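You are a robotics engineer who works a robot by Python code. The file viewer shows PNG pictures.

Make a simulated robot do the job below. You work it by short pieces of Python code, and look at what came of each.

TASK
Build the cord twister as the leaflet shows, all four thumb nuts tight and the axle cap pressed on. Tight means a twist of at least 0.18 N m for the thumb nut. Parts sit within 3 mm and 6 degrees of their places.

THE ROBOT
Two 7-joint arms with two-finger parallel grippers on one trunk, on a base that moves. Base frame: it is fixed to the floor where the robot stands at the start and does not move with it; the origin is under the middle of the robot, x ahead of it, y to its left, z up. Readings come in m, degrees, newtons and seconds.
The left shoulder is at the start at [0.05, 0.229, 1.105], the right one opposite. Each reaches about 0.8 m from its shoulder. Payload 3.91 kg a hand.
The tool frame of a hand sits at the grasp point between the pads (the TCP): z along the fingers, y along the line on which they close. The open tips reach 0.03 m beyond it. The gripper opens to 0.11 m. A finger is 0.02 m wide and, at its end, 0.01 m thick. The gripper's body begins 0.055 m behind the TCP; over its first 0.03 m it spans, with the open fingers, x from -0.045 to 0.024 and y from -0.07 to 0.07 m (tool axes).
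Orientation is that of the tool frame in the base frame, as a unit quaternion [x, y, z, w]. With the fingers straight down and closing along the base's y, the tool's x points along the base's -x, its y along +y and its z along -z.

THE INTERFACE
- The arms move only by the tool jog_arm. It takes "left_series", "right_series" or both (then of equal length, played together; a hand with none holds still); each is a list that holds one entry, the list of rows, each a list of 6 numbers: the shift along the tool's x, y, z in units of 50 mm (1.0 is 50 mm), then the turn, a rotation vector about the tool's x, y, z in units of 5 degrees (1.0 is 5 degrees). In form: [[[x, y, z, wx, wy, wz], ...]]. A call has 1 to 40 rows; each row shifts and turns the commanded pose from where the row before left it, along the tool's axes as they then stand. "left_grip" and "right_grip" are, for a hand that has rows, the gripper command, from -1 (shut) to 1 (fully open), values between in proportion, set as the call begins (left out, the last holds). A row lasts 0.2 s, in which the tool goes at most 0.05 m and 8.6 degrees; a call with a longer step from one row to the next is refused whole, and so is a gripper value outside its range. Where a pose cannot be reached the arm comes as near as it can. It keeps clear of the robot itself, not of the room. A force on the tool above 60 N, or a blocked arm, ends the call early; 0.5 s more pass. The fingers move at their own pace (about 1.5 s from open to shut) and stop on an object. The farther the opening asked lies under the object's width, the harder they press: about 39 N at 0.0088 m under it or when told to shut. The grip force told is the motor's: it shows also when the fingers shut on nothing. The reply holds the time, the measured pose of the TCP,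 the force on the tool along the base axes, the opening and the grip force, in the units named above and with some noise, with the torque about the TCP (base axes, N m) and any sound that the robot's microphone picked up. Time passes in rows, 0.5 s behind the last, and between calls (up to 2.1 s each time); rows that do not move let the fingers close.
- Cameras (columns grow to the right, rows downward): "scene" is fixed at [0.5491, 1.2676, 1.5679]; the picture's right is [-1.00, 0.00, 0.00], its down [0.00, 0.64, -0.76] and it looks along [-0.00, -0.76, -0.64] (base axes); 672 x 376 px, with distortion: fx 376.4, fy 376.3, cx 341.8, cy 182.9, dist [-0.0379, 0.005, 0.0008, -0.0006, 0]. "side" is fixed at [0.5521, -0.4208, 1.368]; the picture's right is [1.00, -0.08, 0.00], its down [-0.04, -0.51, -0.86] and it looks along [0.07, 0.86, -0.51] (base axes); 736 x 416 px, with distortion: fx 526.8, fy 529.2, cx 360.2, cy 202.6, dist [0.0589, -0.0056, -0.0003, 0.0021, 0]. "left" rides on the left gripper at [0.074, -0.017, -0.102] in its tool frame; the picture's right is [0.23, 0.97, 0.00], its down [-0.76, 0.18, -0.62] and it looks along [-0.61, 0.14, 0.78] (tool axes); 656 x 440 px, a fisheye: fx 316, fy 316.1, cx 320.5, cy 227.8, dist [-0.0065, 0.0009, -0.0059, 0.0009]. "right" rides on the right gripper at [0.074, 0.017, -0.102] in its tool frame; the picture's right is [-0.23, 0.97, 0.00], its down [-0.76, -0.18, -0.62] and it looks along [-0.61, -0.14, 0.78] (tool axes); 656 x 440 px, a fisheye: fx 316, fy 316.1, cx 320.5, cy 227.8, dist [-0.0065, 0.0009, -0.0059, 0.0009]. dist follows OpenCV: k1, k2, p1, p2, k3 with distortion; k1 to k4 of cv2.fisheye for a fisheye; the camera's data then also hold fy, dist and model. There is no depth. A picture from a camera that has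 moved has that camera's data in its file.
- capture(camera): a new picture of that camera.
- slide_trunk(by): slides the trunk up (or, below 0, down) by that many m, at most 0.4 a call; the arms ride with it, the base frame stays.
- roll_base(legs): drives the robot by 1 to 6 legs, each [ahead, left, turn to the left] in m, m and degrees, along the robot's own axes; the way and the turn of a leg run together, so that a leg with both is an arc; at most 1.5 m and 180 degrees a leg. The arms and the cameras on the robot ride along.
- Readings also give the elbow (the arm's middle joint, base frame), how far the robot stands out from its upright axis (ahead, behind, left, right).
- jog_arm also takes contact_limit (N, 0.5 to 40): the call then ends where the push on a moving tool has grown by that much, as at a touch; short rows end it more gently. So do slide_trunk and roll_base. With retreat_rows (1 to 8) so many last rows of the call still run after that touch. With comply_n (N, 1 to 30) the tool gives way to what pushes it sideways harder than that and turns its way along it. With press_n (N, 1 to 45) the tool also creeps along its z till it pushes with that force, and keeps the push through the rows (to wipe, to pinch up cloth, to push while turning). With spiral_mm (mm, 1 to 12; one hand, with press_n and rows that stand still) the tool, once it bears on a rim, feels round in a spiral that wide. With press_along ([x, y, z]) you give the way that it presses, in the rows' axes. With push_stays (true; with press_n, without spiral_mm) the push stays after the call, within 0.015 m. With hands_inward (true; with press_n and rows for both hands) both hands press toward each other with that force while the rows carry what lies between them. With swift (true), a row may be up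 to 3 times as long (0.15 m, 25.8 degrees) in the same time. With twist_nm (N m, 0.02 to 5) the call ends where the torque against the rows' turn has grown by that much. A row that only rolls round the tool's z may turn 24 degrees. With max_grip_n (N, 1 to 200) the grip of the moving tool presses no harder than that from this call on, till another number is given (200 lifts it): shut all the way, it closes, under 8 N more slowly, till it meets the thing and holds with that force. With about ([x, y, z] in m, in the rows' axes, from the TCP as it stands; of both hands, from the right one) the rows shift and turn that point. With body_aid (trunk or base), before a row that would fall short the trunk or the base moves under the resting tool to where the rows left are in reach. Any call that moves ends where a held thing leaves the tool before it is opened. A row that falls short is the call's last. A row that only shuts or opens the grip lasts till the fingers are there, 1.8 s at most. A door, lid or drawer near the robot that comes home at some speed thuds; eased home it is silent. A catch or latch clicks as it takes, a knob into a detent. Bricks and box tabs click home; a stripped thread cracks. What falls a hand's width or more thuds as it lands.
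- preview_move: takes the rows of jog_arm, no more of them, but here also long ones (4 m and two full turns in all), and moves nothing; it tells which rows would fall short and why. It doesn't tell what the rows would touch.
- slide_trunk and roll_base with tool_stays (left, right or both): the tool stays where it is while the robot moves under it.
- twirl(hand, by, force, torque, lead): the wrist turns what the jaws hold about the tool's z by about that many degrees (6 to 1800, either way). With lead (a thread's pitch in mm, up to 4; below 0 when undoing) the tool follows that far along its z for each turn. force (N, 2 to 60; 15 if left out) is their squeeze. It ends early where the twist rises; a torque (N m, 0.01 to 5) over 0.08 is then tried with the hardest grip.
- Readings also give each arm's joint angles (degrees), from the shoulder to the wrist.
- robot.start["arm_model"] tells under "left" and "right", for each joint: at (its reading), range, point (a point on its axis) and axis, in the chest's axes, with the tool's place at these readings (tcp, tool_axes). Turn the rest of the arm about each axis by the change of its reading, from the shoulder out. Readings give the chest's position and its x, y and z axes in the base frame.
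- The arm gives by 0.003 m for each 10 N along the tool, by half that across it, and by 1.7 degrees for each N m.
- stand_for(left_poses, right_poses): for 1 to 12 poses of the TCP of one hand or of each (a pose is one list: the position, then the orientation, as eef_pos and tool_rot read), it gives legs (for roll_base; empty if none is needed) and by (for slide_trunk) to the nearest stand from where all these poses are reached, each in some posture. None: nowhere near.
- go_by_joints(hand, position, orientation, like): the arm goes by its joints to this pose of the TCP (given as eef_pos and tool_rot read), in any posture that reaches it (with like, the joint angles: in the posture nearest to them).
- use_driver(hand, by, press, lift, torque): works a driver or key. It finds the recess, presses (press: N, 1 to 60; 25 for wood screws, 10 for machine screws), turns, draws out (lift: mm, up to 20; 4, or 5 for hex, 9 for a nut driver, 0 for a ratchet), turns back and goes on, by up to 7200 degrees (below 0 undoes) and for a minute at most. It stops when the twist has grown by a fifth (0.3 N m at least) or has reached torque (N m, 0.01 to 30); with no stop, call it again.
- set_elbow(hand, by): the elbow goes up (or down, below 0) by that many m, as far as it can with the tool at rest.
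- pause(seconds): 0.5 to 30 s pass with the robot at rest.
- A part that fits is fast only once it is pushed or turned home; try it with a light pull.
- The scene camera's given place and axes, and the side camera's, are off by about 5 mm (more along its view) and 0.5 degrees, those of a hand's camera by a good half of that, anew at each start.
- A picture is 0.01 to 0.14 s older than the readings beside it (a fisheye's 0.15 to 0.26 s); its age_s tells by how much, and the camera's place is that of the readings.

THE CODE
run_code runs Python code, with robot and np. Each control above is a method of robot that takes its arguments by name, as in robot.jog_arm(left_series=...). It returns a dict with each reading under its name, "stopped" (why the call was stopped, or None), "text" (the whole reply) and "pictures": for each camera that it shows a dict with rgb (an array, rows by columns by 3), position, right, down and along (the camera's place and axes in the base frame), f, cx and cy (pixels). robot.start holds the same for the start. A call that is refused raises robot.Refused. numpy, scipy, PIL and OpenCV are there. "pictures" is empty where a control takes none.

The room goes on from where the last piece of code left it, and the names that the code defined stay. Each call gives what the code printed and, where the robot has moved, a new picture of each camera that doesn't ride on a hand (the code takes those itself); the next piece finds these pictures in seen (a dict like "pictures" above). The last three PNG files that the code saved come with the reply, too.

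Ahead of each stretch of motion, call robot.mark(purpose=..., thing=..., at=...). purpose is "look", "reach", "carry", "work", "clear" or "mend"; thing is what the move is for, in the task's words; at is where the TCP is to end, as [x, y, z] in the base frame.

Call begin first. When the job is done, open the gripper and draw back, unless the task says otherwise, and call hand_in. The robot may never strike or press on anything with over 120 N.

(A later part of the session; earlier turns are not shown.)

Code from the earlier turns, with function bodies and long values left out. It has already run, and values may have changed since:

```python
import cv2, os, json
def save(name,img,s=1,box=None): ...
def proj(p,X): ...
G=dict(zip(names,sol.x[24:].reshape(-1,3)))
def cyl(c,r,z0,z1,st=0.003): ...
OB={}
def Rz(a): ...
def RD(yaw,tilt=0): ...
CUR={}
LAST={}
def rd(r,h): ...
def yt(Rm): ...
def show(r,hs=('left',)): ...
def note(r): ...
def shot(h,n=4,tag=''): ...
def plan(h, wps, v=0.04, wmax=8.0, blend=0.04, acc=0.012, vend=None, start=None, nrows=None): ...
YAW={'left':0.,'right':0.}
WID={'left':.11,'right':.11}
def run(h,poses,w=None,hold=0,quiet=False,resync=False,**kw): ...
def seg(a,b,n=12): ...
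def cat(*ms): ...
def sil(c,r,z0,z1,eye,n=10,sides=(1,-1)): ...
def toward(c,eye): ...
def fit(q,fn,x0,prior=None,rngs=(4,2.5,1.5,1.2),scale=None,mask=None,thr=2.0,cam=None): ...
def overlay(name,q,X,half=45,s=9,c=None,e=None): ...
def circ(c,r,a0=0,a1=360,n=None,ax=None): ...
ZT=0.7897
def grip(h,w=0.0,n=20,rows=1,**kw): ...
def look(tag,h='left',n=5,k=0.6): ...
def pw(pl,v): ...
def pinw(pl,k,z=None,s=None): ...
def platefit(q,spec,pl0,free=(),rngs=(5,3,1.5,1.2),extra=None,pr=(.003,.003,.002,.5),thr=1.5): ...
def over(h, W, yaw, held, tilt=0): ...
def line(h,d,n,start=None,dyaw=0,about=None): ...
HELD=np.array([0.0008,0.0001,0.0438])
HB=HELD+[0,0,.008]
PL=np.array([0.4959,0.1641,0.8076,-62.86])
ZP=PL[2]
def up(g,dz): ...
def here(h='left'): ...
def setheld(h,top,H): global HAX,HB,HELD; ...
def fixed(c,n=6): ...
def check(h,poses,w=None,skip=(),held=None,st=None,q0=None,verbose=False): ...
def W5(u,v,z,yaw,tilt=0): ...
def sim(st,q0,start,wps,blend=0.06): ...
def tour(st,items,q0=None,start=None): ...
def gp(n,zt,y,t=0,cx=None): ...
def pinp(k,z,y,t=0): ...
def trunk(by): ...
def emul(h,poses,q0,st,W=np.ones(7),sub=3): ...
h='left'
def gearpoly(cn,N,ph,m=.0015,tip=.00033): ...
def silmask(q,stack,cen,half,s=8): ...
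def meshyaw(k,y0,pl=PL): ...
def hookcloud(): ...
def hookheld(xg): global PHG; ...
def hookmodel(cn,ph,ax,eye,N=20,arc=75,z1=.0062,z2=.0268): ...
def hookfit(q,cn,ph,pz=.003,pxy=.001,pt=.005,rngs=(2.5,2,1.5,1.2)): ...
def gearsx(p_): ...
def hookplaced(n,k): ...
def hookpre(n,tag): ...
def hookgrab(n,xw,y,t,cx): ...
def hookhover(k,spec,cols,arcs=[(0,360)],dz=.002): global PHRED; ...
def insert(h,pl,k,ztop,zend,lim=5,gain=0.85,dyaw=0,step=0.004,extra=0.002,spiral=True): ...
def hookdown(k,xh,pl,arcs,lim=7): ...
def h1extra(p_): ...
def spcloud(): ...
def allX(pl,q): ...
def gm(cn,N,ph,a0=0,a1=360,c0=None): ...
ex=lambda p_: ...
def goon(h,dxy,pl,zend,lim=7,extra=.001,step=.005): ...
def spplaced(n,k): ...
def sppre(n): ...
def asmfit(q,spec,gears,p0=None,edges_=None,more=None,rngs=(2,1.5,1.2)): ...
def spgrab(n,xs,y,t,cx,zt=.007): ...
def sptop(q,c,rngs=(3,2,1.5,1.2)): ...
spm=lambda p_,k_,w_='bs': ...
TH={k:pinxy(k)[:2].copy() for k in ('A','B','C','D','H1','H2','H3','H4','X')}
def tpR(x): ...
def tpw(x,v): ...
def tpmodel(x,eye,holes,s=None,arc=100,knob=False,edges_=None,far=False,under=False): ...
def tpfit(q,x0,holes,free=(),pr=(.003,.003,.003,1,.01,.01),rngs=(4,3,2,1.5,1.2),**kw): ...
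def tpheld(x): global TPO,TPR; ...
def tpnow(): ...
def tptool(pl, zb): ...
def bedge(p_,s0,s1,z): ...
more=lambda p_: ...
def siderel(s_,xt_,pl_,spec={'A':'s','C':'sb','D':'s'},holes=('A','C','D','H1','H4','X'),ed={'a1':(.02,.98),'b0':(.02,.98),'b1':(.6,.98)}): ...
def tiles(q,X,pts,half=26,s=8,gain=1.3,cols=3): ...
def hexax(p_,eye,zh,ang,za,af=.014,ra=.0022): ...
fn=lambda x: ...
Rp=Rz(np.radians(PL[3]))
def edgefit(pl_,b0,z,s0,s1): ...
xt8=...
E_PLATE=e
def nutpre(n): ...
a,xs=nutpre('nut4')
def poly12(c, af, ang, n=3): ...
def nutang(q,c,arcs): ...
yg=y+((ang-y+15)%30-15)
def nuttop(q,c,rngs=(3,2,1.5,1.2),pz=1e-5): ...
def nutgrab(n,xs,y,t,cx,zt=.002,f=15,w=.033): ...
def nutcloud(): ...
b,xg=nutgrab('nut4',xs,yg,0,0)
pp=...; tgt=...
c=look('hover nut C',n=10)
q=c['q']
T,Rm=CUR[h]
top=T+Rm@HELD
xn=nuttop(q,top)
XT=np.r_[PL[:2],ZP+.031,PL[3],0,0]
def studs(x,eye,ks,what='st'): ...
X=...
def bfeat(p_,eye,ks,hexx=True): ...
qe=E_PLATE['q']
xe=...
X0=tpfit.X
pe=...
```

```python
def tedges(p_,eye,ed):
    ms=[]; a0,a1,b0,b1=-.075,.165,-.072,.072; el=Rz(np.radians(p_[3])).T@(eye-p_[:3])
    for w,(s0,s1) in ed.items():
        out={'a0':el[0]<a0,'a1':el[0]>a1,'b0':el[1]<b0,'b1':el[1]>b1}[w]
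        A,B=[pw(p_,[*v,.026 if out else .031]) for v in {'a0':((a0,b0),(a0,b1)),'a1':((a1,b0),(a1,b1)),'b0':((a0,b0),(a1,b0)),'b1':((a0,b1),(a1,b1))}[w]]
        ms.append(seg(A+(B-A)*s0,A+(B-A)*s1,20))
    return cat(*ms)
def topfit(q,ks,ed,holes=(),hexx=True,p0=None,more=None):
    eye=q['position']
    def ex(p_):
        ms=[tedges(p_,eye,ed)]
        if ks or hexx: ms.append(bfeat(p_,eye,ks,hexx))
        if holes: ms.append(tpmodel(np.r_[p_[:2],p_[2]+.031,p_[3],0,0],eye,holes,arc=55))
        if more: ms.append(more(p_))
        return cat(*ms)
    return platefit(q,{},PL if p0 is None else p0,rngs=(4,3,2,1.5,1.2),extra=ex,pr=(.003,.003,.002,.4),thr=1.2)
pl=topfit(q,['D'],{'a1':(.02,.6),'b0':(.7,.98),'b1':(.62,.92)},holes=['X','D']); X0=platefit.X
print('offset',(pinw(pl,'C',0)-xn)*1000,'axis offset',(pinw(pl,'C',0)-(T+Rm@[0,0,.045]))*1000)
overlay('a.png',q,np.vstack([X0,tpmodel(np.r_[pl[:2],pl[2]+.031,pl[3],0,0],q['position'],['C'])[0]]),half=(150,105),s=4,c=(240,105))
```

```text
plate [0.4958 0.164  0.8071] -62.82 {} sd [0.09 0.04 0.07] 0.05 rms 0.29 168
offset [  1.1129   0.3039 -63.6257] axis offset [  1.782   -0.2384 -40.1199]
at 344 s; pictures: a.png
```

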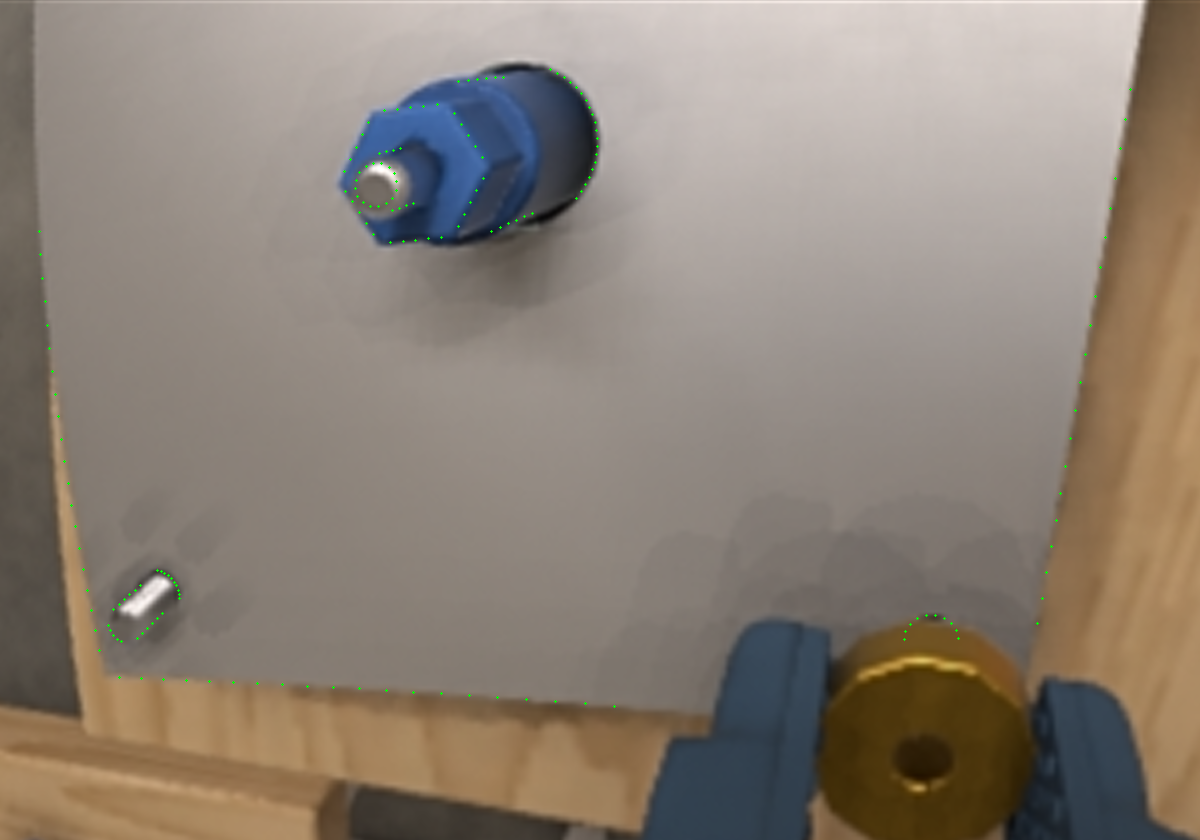

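```python
import inspect
c=look('nut4 over C again',n=8); q=c['q']
save('a.png',c['rgb'] if 'rgb' in c else q['rgb'])
print(LAST.keys())
print(CUR[h],YAW[h],HELD*1000,HB*1000,pl)
print(robot.twirl.__doc__)
sd=fixed('side',4); save('b.png',sd['rgb'])
```

```text
dict_keys(['stopped', 'text', 'clock', 'left_eef_pos', 'left_tool_rot', 'left_contact_force', 'left_mean force', 'left_moment', 'left_gripper_width', 'left_gripper_force', 'left_joint angles', 'left_elbow', 'right_eef_pos', 'right_tool_rot', 'right_contact_force', 'right_mean force', 'right_moment', 'right_gripper_width', 'right_gripper_force', 'right_joint angles', 'right_elbow', "left joints allow a turn about the tool's z of", 'trunk travel left (down, up)', 'robot x, y, heading', 'stands out', 'chest position', 'chest axes', 'stops so far'])
(array([0.6136, 0.0574, 0.8925]), array([[-0.3538,  0.9353,  0.0002],
       [ 0.9353,  0.3538, -0.0027],
       [-0.0026, -0.0008, -1.    ]])) -69.2804190423432 [-0.6795  0.3969 21.4952] [-0.6738  0.4405 31.9951] [  0.4958   0.164    0.8071 -62.8177]
None
at 344 s; pictures: a.png, b.png
```

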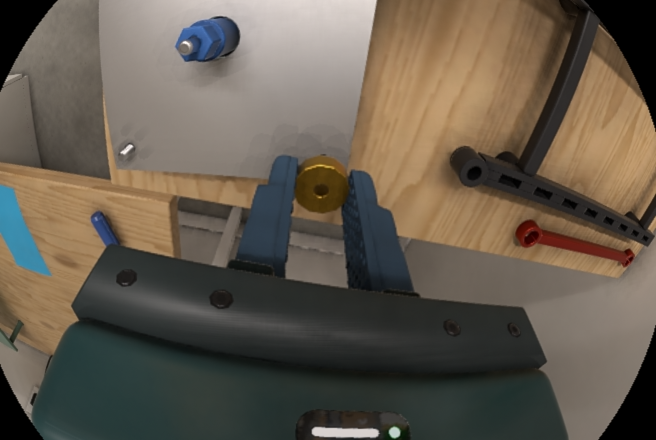

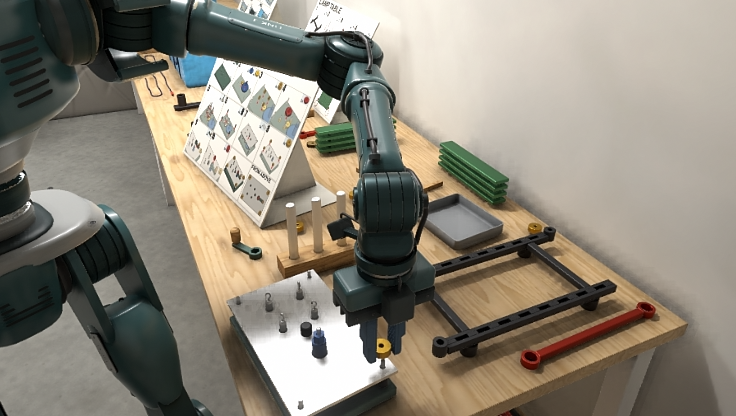

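```python
S=pinw(pl,'C',.043)
T,Rm=CUR[h]; B=T+Rm@HB; d=S-B; print(d*1000)
robot.mark(purpose='carry',thing='thumb nut',at=[float(v) for v in T+d+[0,0,-.002]])
p=line(h,[d[0],d[1],d[2]+.004],1); p+=line(h,[0,0,-.003],1,p[-1]); p+=line(h,[0,0,-.006],4,p[-1]); p+=line(h,[0,0,-.008],4,p[-1])
r=run(h,p,contact_limit=4)
print('bottom at',((CUR[h][0]+CUR[h][1]@HB)[2]-pl[2])*1000); print(r['text'])
c=look('nut4 on C',n=8); q=c['q']
xn=nuttop(q,CUR[h][0]+CUR[h][1]@HELD,pz=.002); overlay('a.png',q,nuttop.X,half=(60,55),s=7)
sd=fixed('side',6); uv=proj(sd,[S])[0]; overlay('b.png',sd,np.array([S]),half=(50,40),s=9)
```

```text
[  1.6035   0.2898 -10.3958]
t345.2 l [0.6153 0.0576 0.883 ] ytr [-69.2   0.2  -0. ] err [ 0.1 -0.  13.9] F [-0.4, 0.4, 0.4] M [0.01, 0.01, 0.0] w 0.0237 14.7 q [67.6, 46.0, -84.4, 88.6, 74.7, -79.0, 19.5] phi 93.0 stop: stopped in row 3 (left hand): the force on the tool changed by as much as was asked; the commanded pose now lies on the row's line, as far along as the tool got
   >> left joints allow a turn about the tool's z of: [190.0, -150.0]
   >> stops so far: 1
   >> stopped in row 3 (left hand): the force on the tool changed by as much as was asked; the commanded pose now lies on the row's line, as far along as the tool got
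bottom at 43.857913142217875
clock: 345.2
left_eef_pos: [0.6153, 0.0576, 0.883]
left_tool_rot: [0.568, 0.823, -0.001, 0.001]
left_contact_force: [-0.4, 0.4, 0.4]
left_moment: [0.01, 0.01, 0.0]
left_gripper_width: 0.0237
left_gripper_force: 14.7
left_joint angles: [67.6, 46.0, -84.4, 88.6, 74.7, -79.0, 19.5]
left_elbow: [0.5895, 0.3513, 1.1334]
right_eef_pos: [0.0496, -0.1955, 0.919]
right_tool_rot: [0.387, 0.922, 0.0, 0.001]
right_contact_force: [-0.4, -0.2, 0.4]
right_moment: [-0.01, -0.02, 0.0]
right_gripper_width: 0.1102
right_gripper_force: 0.0
right_joint angles: [65.1, 88.1, -91.7, 135.1, -110.1, 72.2, -129.7]
right_elbow: [-0.2355, -0.1992, 1.2057]
left joints allow a turn about the tool's z of: [190.0, -150.0]
trunk travel left (down, up): [-0.44, 0.063]
robot x, y, heading: [0.092, 0.2305, -45.4]
stands out: [0.538, 0.295, 0.503, 0.601]
chest position: [0.0939, 0.2305, 1.2204]
chest axes: [[0.7014, -0.7128, 0.0001], [0.7128, 0.7014, 0.0], [-0.0001, 0.0, 1.0]]
stops so far: 1
stopped in row 3 (left hand): the force on the tool changed by as much as was asked; the commanded pose now lies on the row's line, as far along as the tool got
nut [0.6166 0.0561 0.8603 0.0033 0.0129] d [ 0.54 -0.67 -1.21] 0.25
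at 345 s; pictures: scene, side, a.png, b.png
```

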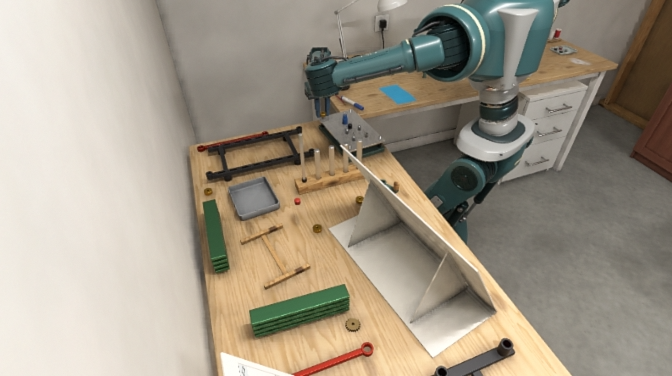

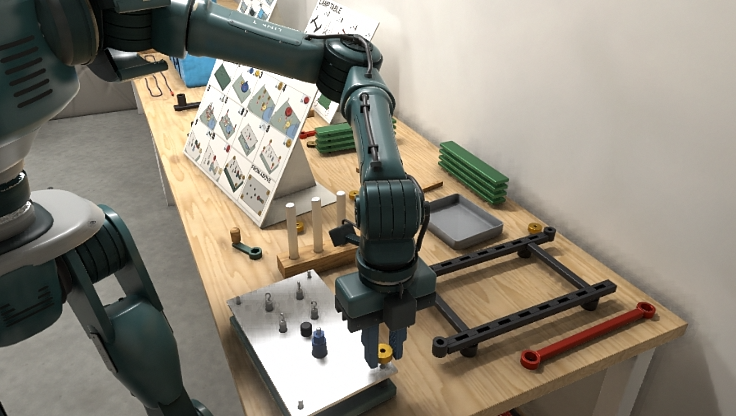

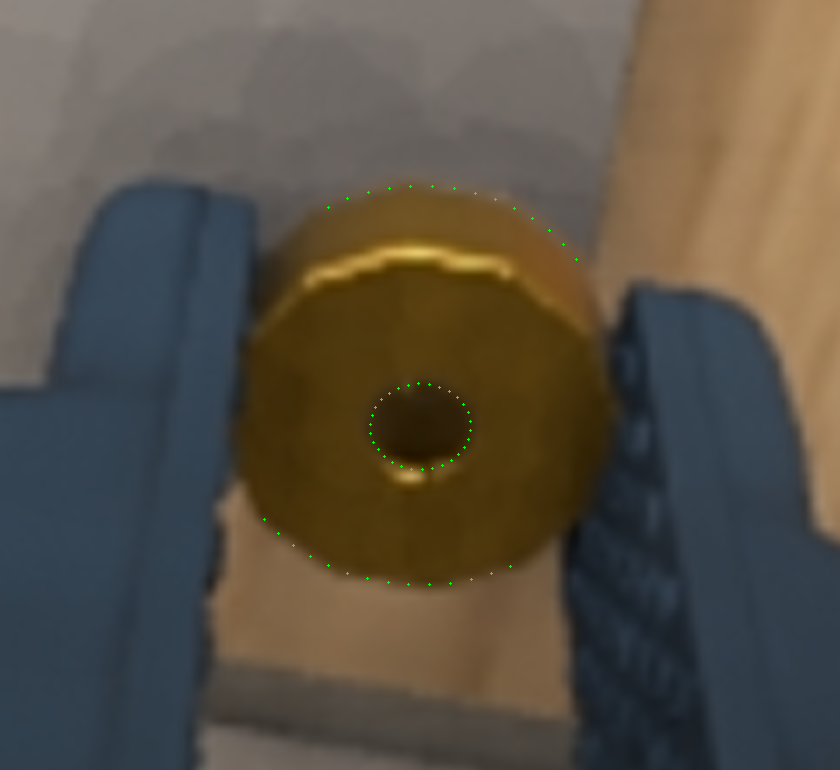

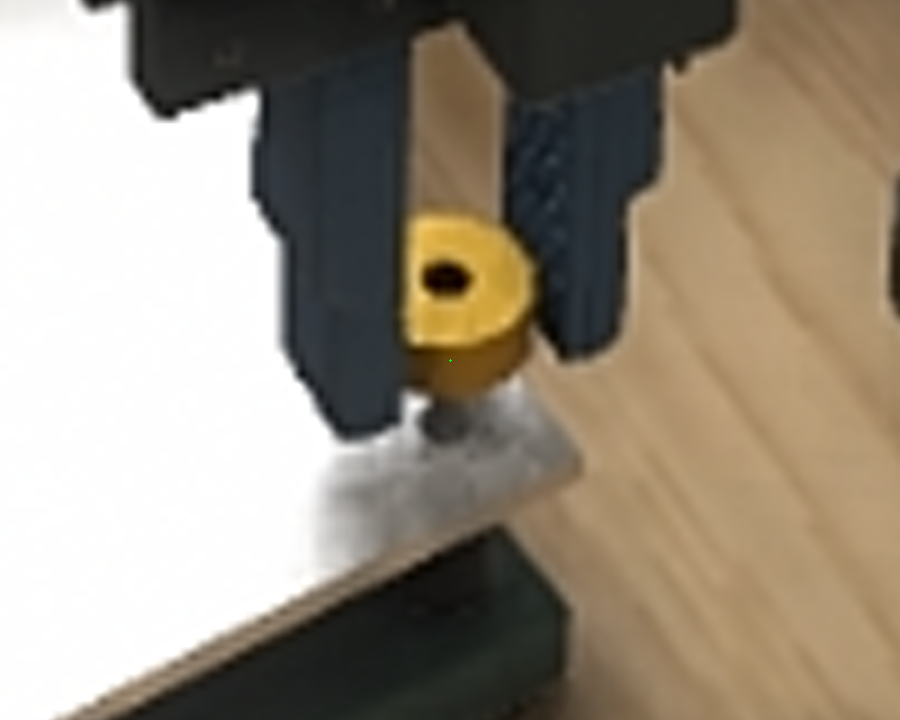

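```python
pl2=topfit(q,['D'],{'a1':(-.068,.02),'b1':(.06,.15),'b0':(.07,.16)})
print(pl2)
xn=nuttop(q,CUR[h][0]+CUR[h][1]@HELD)
print('stud-nut',(pinw(pl2,'C',.043)-xn)*1000, 'stud-axis',(pinw(pl2,'C',.043)-(CUR[h][0]+CUR[h][1]@[0,0,.032]))*1000)
X=tedges(pl2,q['position'],{'a1':(-.068,.02),'b1':(.06,.15),'b0':(.07,.16)})[0]
overlay('a.png',q,np.r_[X,nuttop.X,bfeat(pl2,q['position'],['D'])[0]],half=(160,115),s=3.5,c=(240,115))
```

```text
plate [0.4945 0.1633 0.8075] -62.56 {} sd [0.16 0.11 0.21] 0.07 rms 0.48 94
[  0.4945   0.1633   0.8075 -62.5598]
nut [0.6162 0.0567 0.8615 0.0033 0.0128] d [ 0.13 -0.07 -0.  ] 0.27
stud-nut [ -1.0584   0.1994 -10.9688] stud-axis [-0.3173 -0.3364 -0.4625]
at 345 s; pictures: a.png
```

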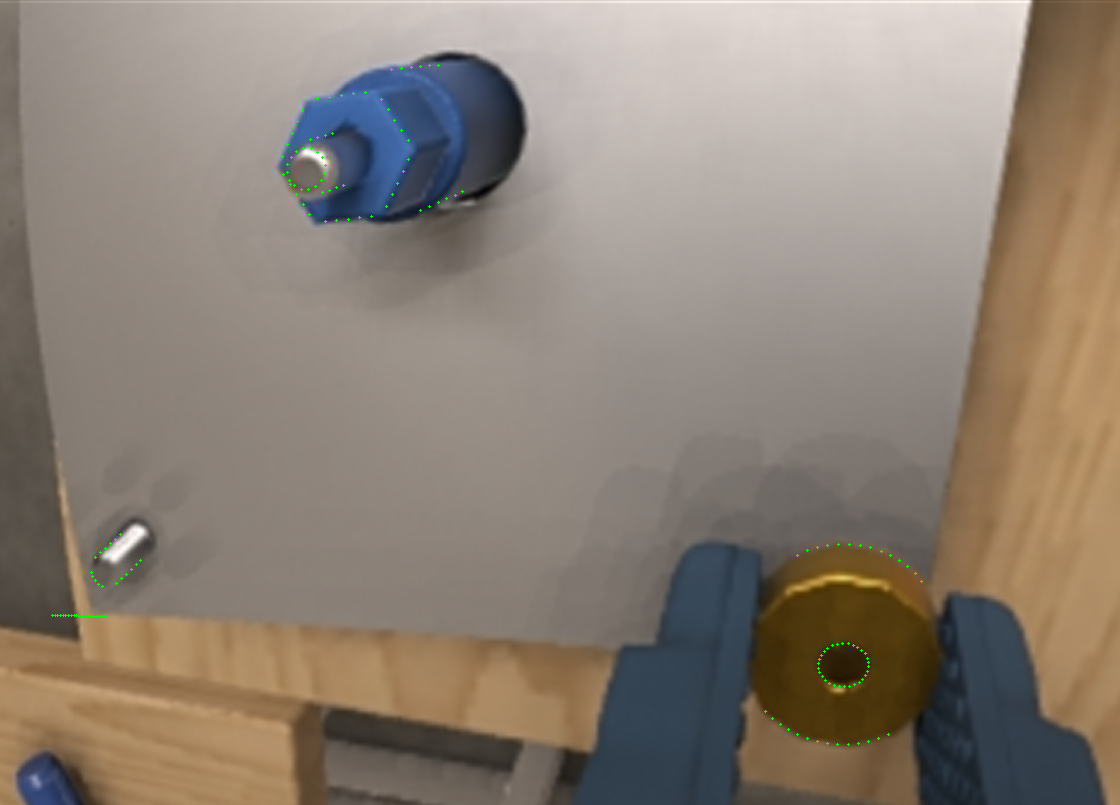

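```python
ED={'a1':(.03,.68),'b1':(.62,.9),'b0':(.65,.97)}
pl2=topfit(q,['D'],ED)
print('stud-nut',(pinw(pl2,'C',.043)-xn)*1000, 'stud-axis',(pinw(pl2,'C',.043)-(CUR[h][0]+CUR[h][1]@[0,0,.032]))*1000)
X=tedges(pl2,q['position'],ED)[0]
overlay('a.png',q,np.r_[X,nuttop.X,bfeat(pl2,q['position'],['D'])[0]],half=(160,115),s=3.5,c=(240,115))
print(CUR[h][0], LAST['left_eef_pos'])
```

```text
plate [0.4948 0.1632 0.8071] -62.8 {} sd [0.09 0.05 0.06] 0.05 rms 0.29 137
stud-nut [ -1.2374  -0.3417 -11.3873] stud-axis [-0.4963 -0.8775 -0.881 ]
[0.6154 0.0573 0.883 ] [0.6153, 0.0576, 0.883]
at 345 s; pictures: a.png
```

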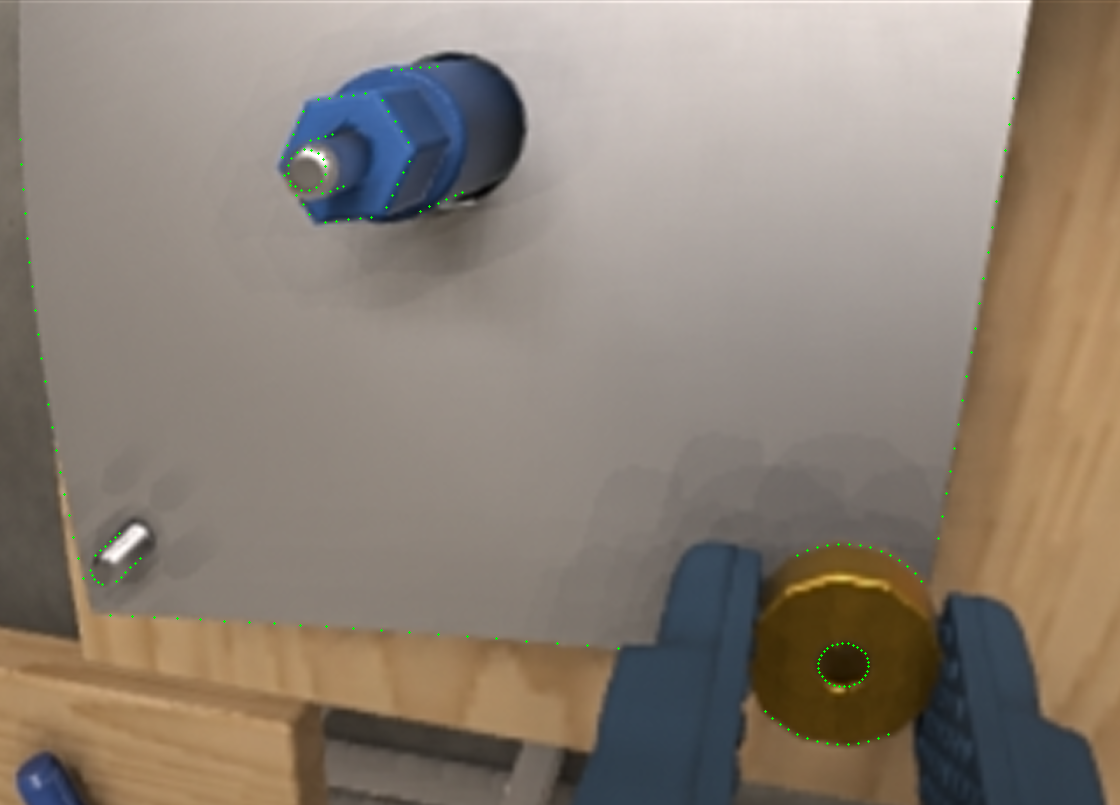

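```python
pl=pl2
p=line(h,[-.0012,-.0002,0],1); p+=line(h,[0,0,-.003],3,p[-1]); p+=line(h,[0,0,-.008],4,p[-1])
r=run(h,p,contact_limit=5)
print('bottom at',((CUR[h][0]+CUR[h][1]@HB)[2]-pl[2])*1000)
c=look('nut4 on C 2',n=8); q=c['q']
xn=nuttop(q,CUR[h][0]+CUR[h][1]@HELD)
pl2=topfit(q,['D'],ED)
print('stud-nut',(pinw(pl2,'C',.043)-xn)*1000, 'stud-axis',(pinw(pl2,'C',.043)-(CUR[h][0]+CUR[h][1]@[0,0,.032]))*1000)
overlay('a.png',q,nuttop.X,half=(60,55),s=7)
sd=fixed('side',10); overlay('b.png',sd,np.array([S]),half=(40,35),s=12)
```

```text
t346.7 l [0.6145 0.0563 0.8823] ytr [-69.2   0.2  -0. ] err [ 0.3 -0.8 10.3] F [-0.6, 0.8, 1.1] M [0.01, 0.01, -0.01] w 0.0236 14.7 q [67.5, 45.9, -84.3, 88.9, 74.6, -79.1, 19.8] phi 93.0 stop: stopped in row 5 (left hand): the force on the tool changed by as much as was asked; the commanded pose now lies on the row's line, as far along as the tool got
   >> left joints allow a turn about the tool's z of: [190.0, -150.0]
   >> stops so far: 1
   >> stopped in row 5 (left hand): the force on the tool changed by as much as was asked; the commanded pose now lies on the row's line, as far along as the tool got
bottom at 43.1917573798849
nut [0.615  0.0559 0.8609 0.0033 0.0128] d [ 0.12 -0.09 -0.  ] 0.26
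plate [0.4953 0.1627 0.8066] -62.75 {} sd [0.09 0.05 0.06] 0.05 rms 0.32 134
stud-nut [  0.5534  -0.0192 -11.2749] stud-axis [ 1.2859 -0.5719 -0.7688]
at 347 s; pictures: scene, side, a.png, b.png
```

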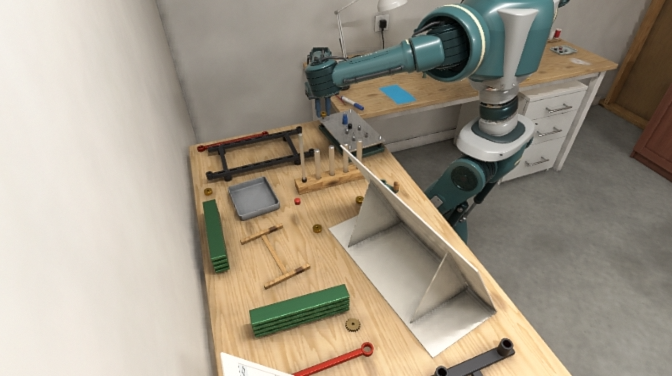

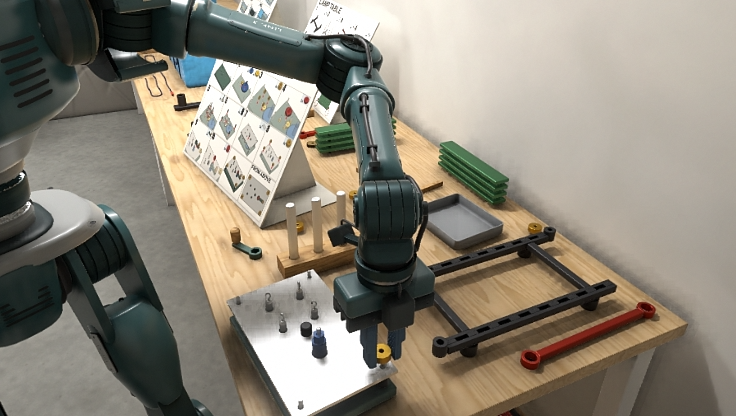

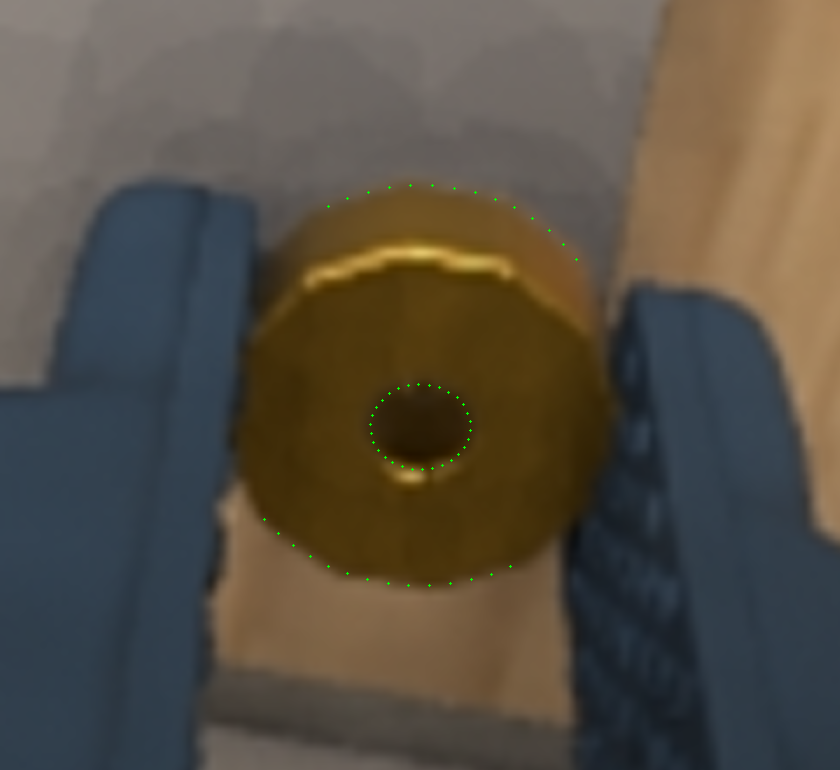

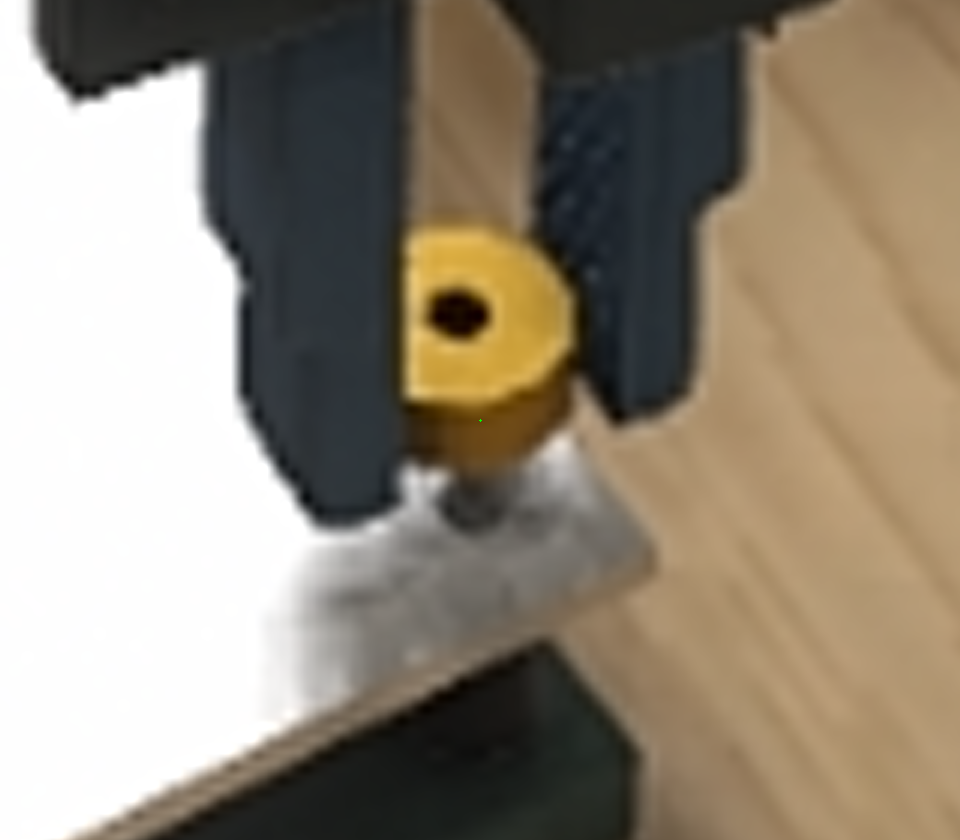

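```python
p=line(h,[.0007,.0005,0],1); r=run(h,p,quiet=True)
r=note(robot.jog_arm(left_series=[[[0]*6]*2],press_n=8,spiral_mm=3)); show(r); CUR[h]=rd(r,h); YAW[h]=yt(CUR[h][1])[0]
print('bottom at',((CUR[h][0]+CUR[h][1]@HB)[2]-pl[2])*1000)
c=look('nut4 on C 3',n=8); q=c['q']
xn=nuttop(q,CUR[h][0]+CUR[h][1]@HELD)
pl2=topfit(q,['D'],ED)
print('stud-nut',(pinw(pl2,'C',.043)-xn)*1000, 'stud-axis',(pinw(pl2,'C',.043)-(CUR[h][0]+CUR[h][1]@[0,0,.032]))*1000)
overlay('a.png',q,nuttop.X,half=(60,55),s=7)
sd=fixed('side',10); overlay('b.png',sd,np.array([S]),half=(40,35),s=12)
```

```text
t351.9 l [0.6164 0.0546 0.8746] ytr [-69.2   0.1   0.7] err [ 1.4 -2.5 -7.8] F [0.8, 0.2, -0.1] M [-0.02, -0.02, -0.02] w 0.023 12.7 q [66.8, 45.0, -84.4, 87.6, 73.3, -78.7, 19.9] phi 93.0 stop: stopped in row 2 (left hand): it sank and bears again, or is held from two sides; the commanded pose is now the measured one
   >> left joints allow a turn about the tool's z of: [190.0, -220.0]
   >> the left tool went since the first touch: [0.0011, -0.0027, -0.0085]
   >> stops so far: 1
   >> stopped in row 2 (left hand): it sank and bears again, or is held from two sides; the commanded pose is now the measured one
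bottom at 35.498838475678696
nut [0.6176 0.0539 0.8529 0.0033 0.0129] d [ 0.27 -0.17 -0.  ] 0.12
plate [0.496  0.1629 0.8072] -62.86 {} sd [0.09 0.05 0.06] 0.05 rms 0.28 131
stud-nut [-1.5946  1.9838 -2.6844] stud-axis [-0.8429  1.2824  7.8252]
at 352 s; pictures: scene, side, a.png, b.png
```

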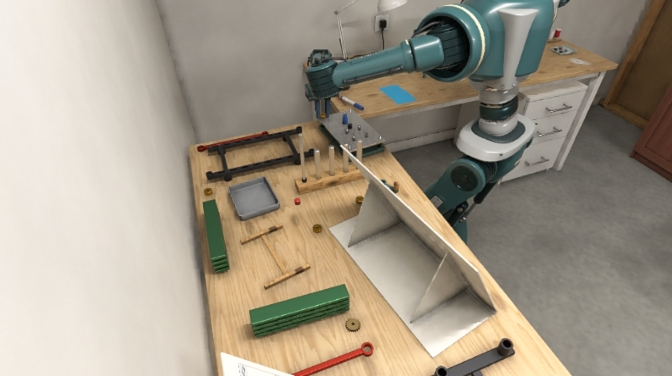

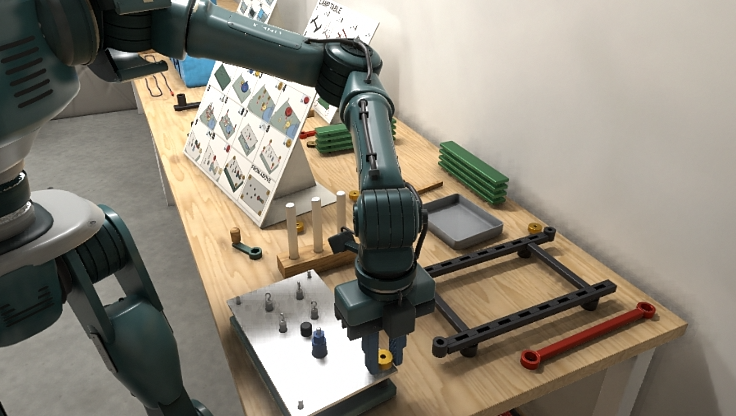

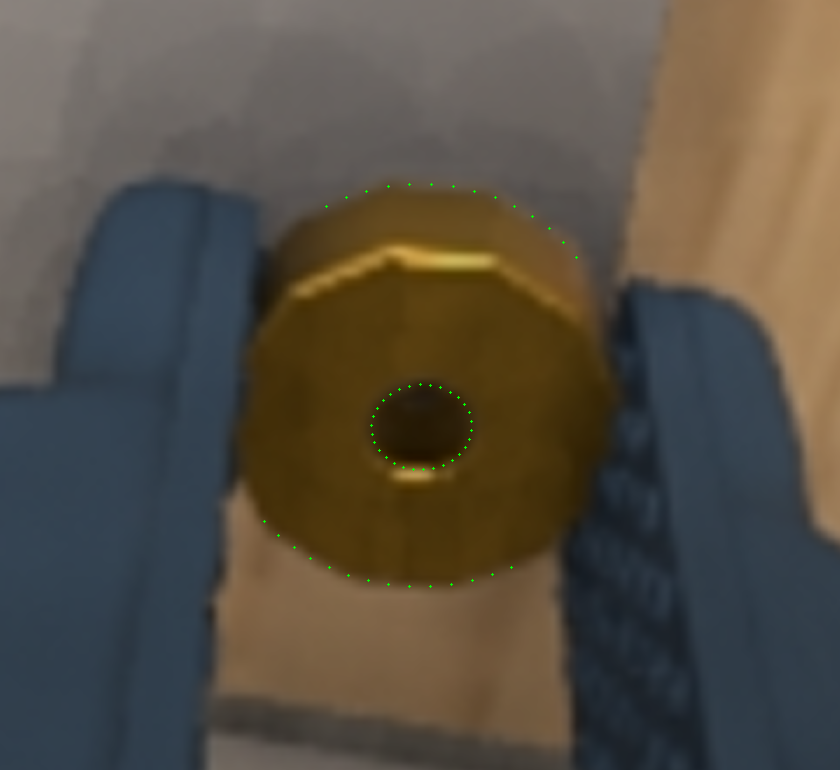

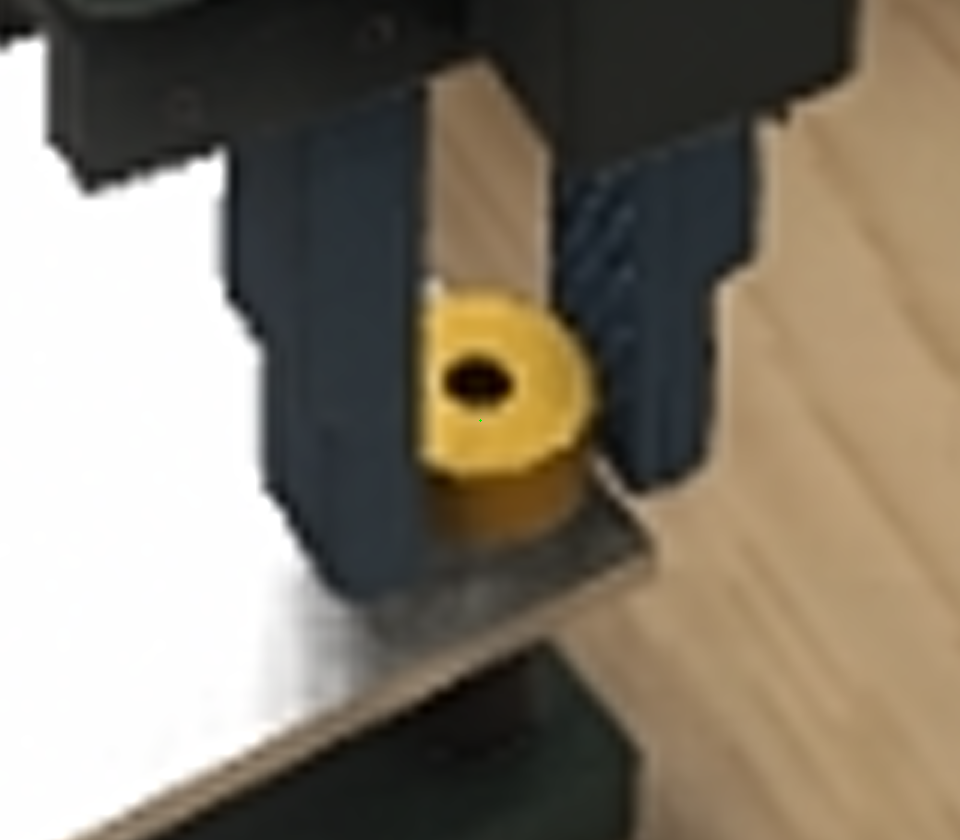

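```python
pl=pl2; Sx=pinw(pl,'C',.043)
T,Rm=CUR[h]
# intersect line of sight through fitted nut centre with the stud axis
e=q['position']; dv=xn-e
ts=np.dot(Sx[:2]-e[:2],dv[:2])/np.dot(dv[:2],dv[:2]); P_=e+ts*dv; print('nut top if on stud',P_,(P_[2]-pl[2])*1000,(P_-Sx)*1000,'scale',ts,'tool',Rm.T@(P_-T)*1000)
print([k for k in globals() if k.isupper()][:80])
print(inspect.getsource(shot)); 
tl=[]
for n_ in ['nut1','nut2','nut3']:
    tl.append(overlay(None,sd,np.array([np.r_[G[n_][:2],ZT+.011],np.r_[G[n_][:2],ZT]]),half=(20,16),s=12))
sc=fixed('scene',10)
for n_ in ['nut1','nut2','nut3']:
    tl.append(overlay(None,sc,np.array([np.r_[G[n_][:2],ZT+.011],np.r_[G[n_][:2],ZT]]),half=(20,16),s=12))
save('a.png',np.vstack([np.hstack(tl[:3]),np.hstack(tl[3:])]))
```

```text
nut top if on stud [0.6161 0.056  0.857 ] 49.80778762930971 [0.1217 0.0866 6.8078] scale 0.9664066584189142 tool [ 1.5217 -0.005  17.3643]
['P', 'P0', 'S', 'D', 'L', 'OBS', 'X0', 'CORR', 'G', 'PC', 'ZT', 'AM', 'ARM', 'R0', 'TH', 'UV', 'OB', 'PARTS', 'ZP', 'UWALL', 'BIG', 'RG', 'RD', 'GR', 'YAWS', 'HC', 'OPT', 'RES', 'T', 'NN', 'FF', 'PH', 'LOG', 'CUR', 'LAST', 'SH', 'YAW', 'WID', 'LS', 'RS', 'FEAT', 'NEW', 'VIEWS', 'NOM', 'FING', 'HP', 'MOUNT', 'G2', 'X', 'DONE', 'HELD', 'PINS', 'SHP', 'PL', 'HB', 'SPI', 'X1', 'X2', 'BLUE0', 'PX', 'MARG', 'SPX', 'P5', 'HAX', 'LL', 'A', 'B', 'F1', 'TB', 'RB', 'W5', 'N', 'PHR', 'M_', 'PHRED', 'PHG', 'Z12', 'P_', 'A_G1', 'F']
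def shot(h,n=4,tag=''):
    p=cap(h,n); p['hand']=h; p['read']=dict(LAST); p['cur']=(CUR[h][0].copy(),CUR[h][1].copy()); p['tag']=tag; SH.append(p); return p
at 352 s; pictures: a.png
```

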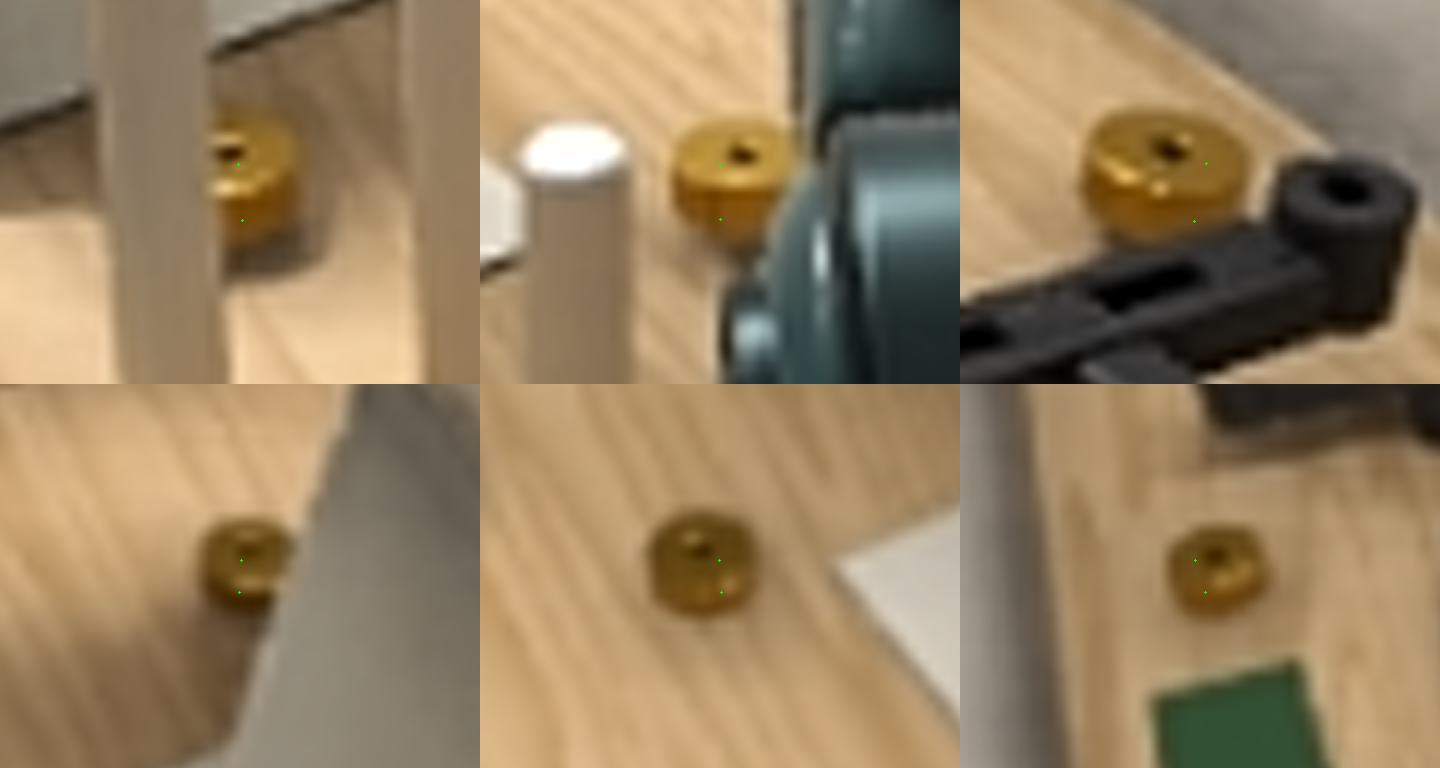

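```python
NH=.0145
Tn=np.r_[Sx[:2],T[2]]
robot.mark(purpose='work',thing='thumb nut',at=[float(Tn[0]),float(Tn[1]),float(Tn[2]-.004)])
y=YAW[h]
r=run(h,[(T,Rm,y),(T,Rm,y),(Tn,RD(y,0),y)],w=.031,hold=1)
c=look('nut4 centred',n=8); q=c['q']
def nuttop(q,c,rngs=(3,2,1.5,1.2),pz=1e-5):
    y=YAW[h]
    fn=lambda x:cat(circ([x[0],x[1],x[2]-.0003],x[3],n=30),circ([x[0],x[1],x[2]-.0005],x[4],y-45,y+45,14),circ([x[0],x[1],x[2]-.0099],x[4],y+180-45,y+180+45,14))
    x=fit(q,fn,[*c[:3],.0032,.0124],prior=[.002,.002,pz,.0003,.0002],rngs=rngs,thr=1.2); nuttop.X=fn(x)[0]; print('nut',x,'d',((x[:3]-c[:3])*1000).round(2),round(fit.rms,2)); return x[:3].copy()
xn=nuttop(q,P_); pl2=topfit(q,['D'],ED)
print('nut in tool',CUR[h][1].T@(xn-CUR[h][0])*1000,'stud in tool',CUR[h][1].T@(pinw(pl2,'C',.043)-CUR[h][0])*1000)
overlay('a.png',q,nuttop.X,half=(60,55),s=7)
```

```text
t353.1 l [0.615  0.0567 0.8746] ytr [-69.4  -0.2   0.3] err [-1.   0.8  0.2] F [-0.4, -0.9, 0.0] M [-0.04, -0.01, 0.01] w 0.0312 0.1 q [66.6, 45.1, -84.3, 87.6, 73.8, -78.7, 19.5] phi 93.0 stop: None
   >> left joints allow a turn about the tool's z of: [190.0, -220.0]
   >> stops so far: 1
nut [0.6149 0.0573 0.857  0.0032 0.0123] d [-1.25  1.33 -0.  ] 0.19
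plate [0.495  0.1642 0.8073] -63.02 {} sd [0.08 0.05 0.05] 0.05 rms 0.23 129
nut in tool [ 1.3043 -0.176  17.3789] stud in tool [ 0.906  -0.5102 24.1101]
at 353 s; pictures: scene, side, a.png
```

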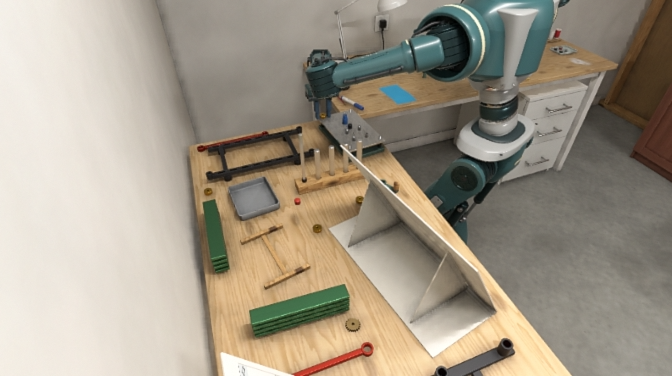

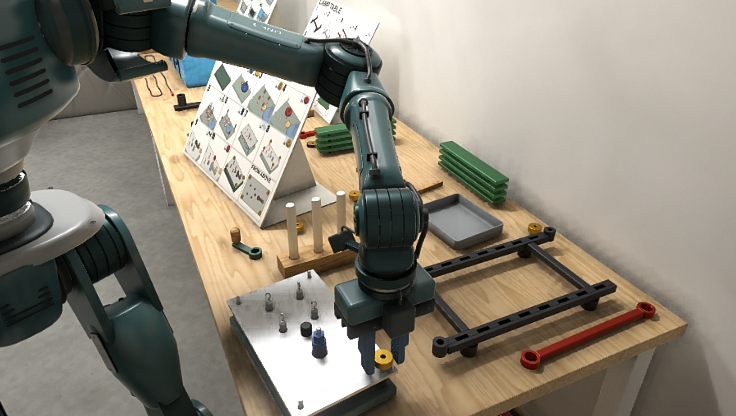

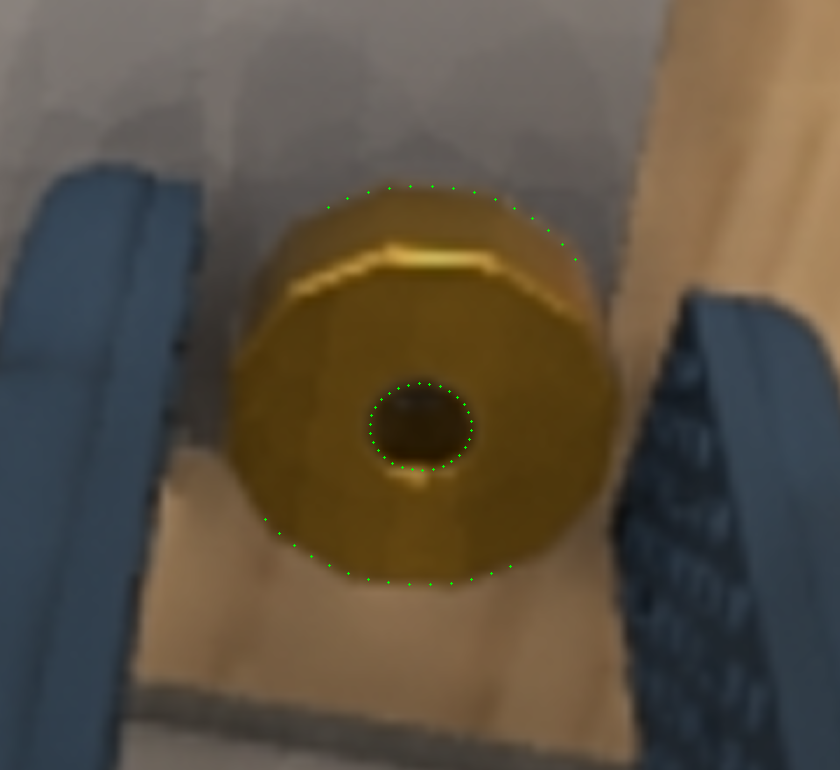

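```python
sd2=fixed('side',10)
def shift2(a,b,box):
    x0,y0,x1,y1=box; A=cv2.cvtColor(a['rgb'].astype(np.uint8),cv2.COLOR_RGB2GRAY).astype(np.float32); Bq=cv2.cvtColor(b['rgb'].astype(np.uint8),cv2.COLOR_RGB2GRAY).astype(np.float32)
    W=np.array([[1,0,x0],[0,1,y0]],np.float32)
    cc,W=cv2.findTransformECC(A[y0:y1,x0:x1],Bq,W,cv2.MOTION_TRANSLATION,(3,100,1e-6),None,1); return np.round([W[0,2]-x0,W[1,2]-y0],2),round(cc,3)
for nm,bx in {'A':(222,290,250,325),'hooks':(258,280,322,338),'blue':(305,325,333,362),'D':(288,392,315,414),'nut':(376,348,392,372),'rods':(280,195,330,275),'frame':(425,330,460,360)}.items(): print(nm,shift2(sd,sd2,bx))
x=nuttop(q,P_,pz=.003); print(CUR[h][1].T@(x-CUR[h][0])*1000)
```

```text
A (array([-0.02, -0.  ], dtype=float32), 0.999)
hooks (array([-0.01, -0.03], dtype=float32), 0.999)
blue (array([-0.01,  0.02], dtype=float32), 1.0)
D (array([-0.,  0.], dtype=float32), 1.0)
nut (array([0.15, 0.12], dtype=float32), 0.705)
rods (array([ 0.05, -0.03], dtype=float32), 0.997)
frame (array([0.  , 0.01], dtype=float32), 1.0)
nut [0.6155 0.0564 0.8551 0.0032 0.0126] d [-0.59  0.36 -1.96] 0.18
[ 0.1613  0.0982 19.3405]
at 353 s; pictures: none, as the robot has not moved
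```

```python
def twirl(by,lead=1.0,torque=.25,force=12):
    r=note(robot.twirl(hand=h,by=by,force=force,torque=torque,lead=lead)); show(r); CUR[h]=rd(r,h); y=yt(CUR[h][1])[0]; YAW[h]=y+360*np.round((r[h+'_joint angles'][6]-90-y)/360); WID[h]=r[h+'_gripper_width']; print('yaw',YAW[h]); return r
r=twirl(720)
print(r['text'])
c=look('nut4 after 720',n=8); q=c['q']; save('a.png',q['rgb'])
sd3=fixed('side',10); save('b.png',np.hstack([overlay(None,s_,np.array([Sx]),half=(30,30),s=10) for s_ in (sd2,sd3)]))
for nm,bx in {'A':(222,290,250,325),'D':(288,392,315,414)}.items(): print(nm,shift2(sd,sd3,bx))
```

```text
t400.4 l [0.6153 0.0574 0.8717] ytr [-69.4   0.2  -0.4] err [-0.2  1.3 -2.7] F [-0.1, -0.3, -0.4] M [0.01, 0.0, -0.02] w 0.0364 0.2 q [43.7, 38.0, -49.1, 87.4, 55.2, -95.0, 10.8] phi 119.99999999999999 stop: None
   >> stops so far: 1
   >> fingers rolled: 720.0
   >> strokes: 6
yaw -69.38370100447115
clock: 400.4
left_eef_pos: [0.6153, 0.0574, 0.8717]
left_tool_rot: [0.569, 0.822, -0.004, -0.001]
left_contact_force: [-0.1, -0.3, -0.4]
left_mean force: [0.25, 0.14, -0.11]
left_moment: [0.01, 0.0, -0.02]
left_gripper_width: 0.0364
left_gripper_force: 0.2
left_joint angles: [43.7, 38.0, -49.1, 87.4, 55.2, -95.0, 10.8]
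left_elbow: [0.5495, 0.3497, 1.0451]
right_eef_pos: [0.0497, -0.1954, 0.919]
right_tool_rot: [0.387, 0.922, 0.0, 0.001]
right_contact_force: [-0.3, -0.2, 0.4]
right_mean force: [-0.04, -0.16, 0.05]
right_moment: [0.02, 0.06, -0.01]
right_gripper_width: 0.1102
right_gripper_force: 0.0
right_joint angles: [65.1, 88.0, -91.7, 135.1, -110.1, 72.2, -129.7]
right_elbow: [-0.2355, -0.1992, 1.2057]
trunk travel left (down, up): [-0.44, 0.063]
robot x, y, heading: [0.092, 0.2305, -45.4]
stands out: [0.538, 0.295, 0.483, 0.601]
chest position: [0.094, 0.2305, 1.2205]
chest axes: [[0.7014, -0.7128, 0.0], [0.7128, 0.7014, 0.0], [0.0, 0.0, 1.0]]
stops so far: 1
fingers rolled: 720.0
strokes: 6
A (array([-0.57, -0.86], dtype=float32), 0.871)
D (array([-0.  ,  0.02], dtype=float32), 1.0)
at 400 s; pictures: scene, side, a.png, b.png
```

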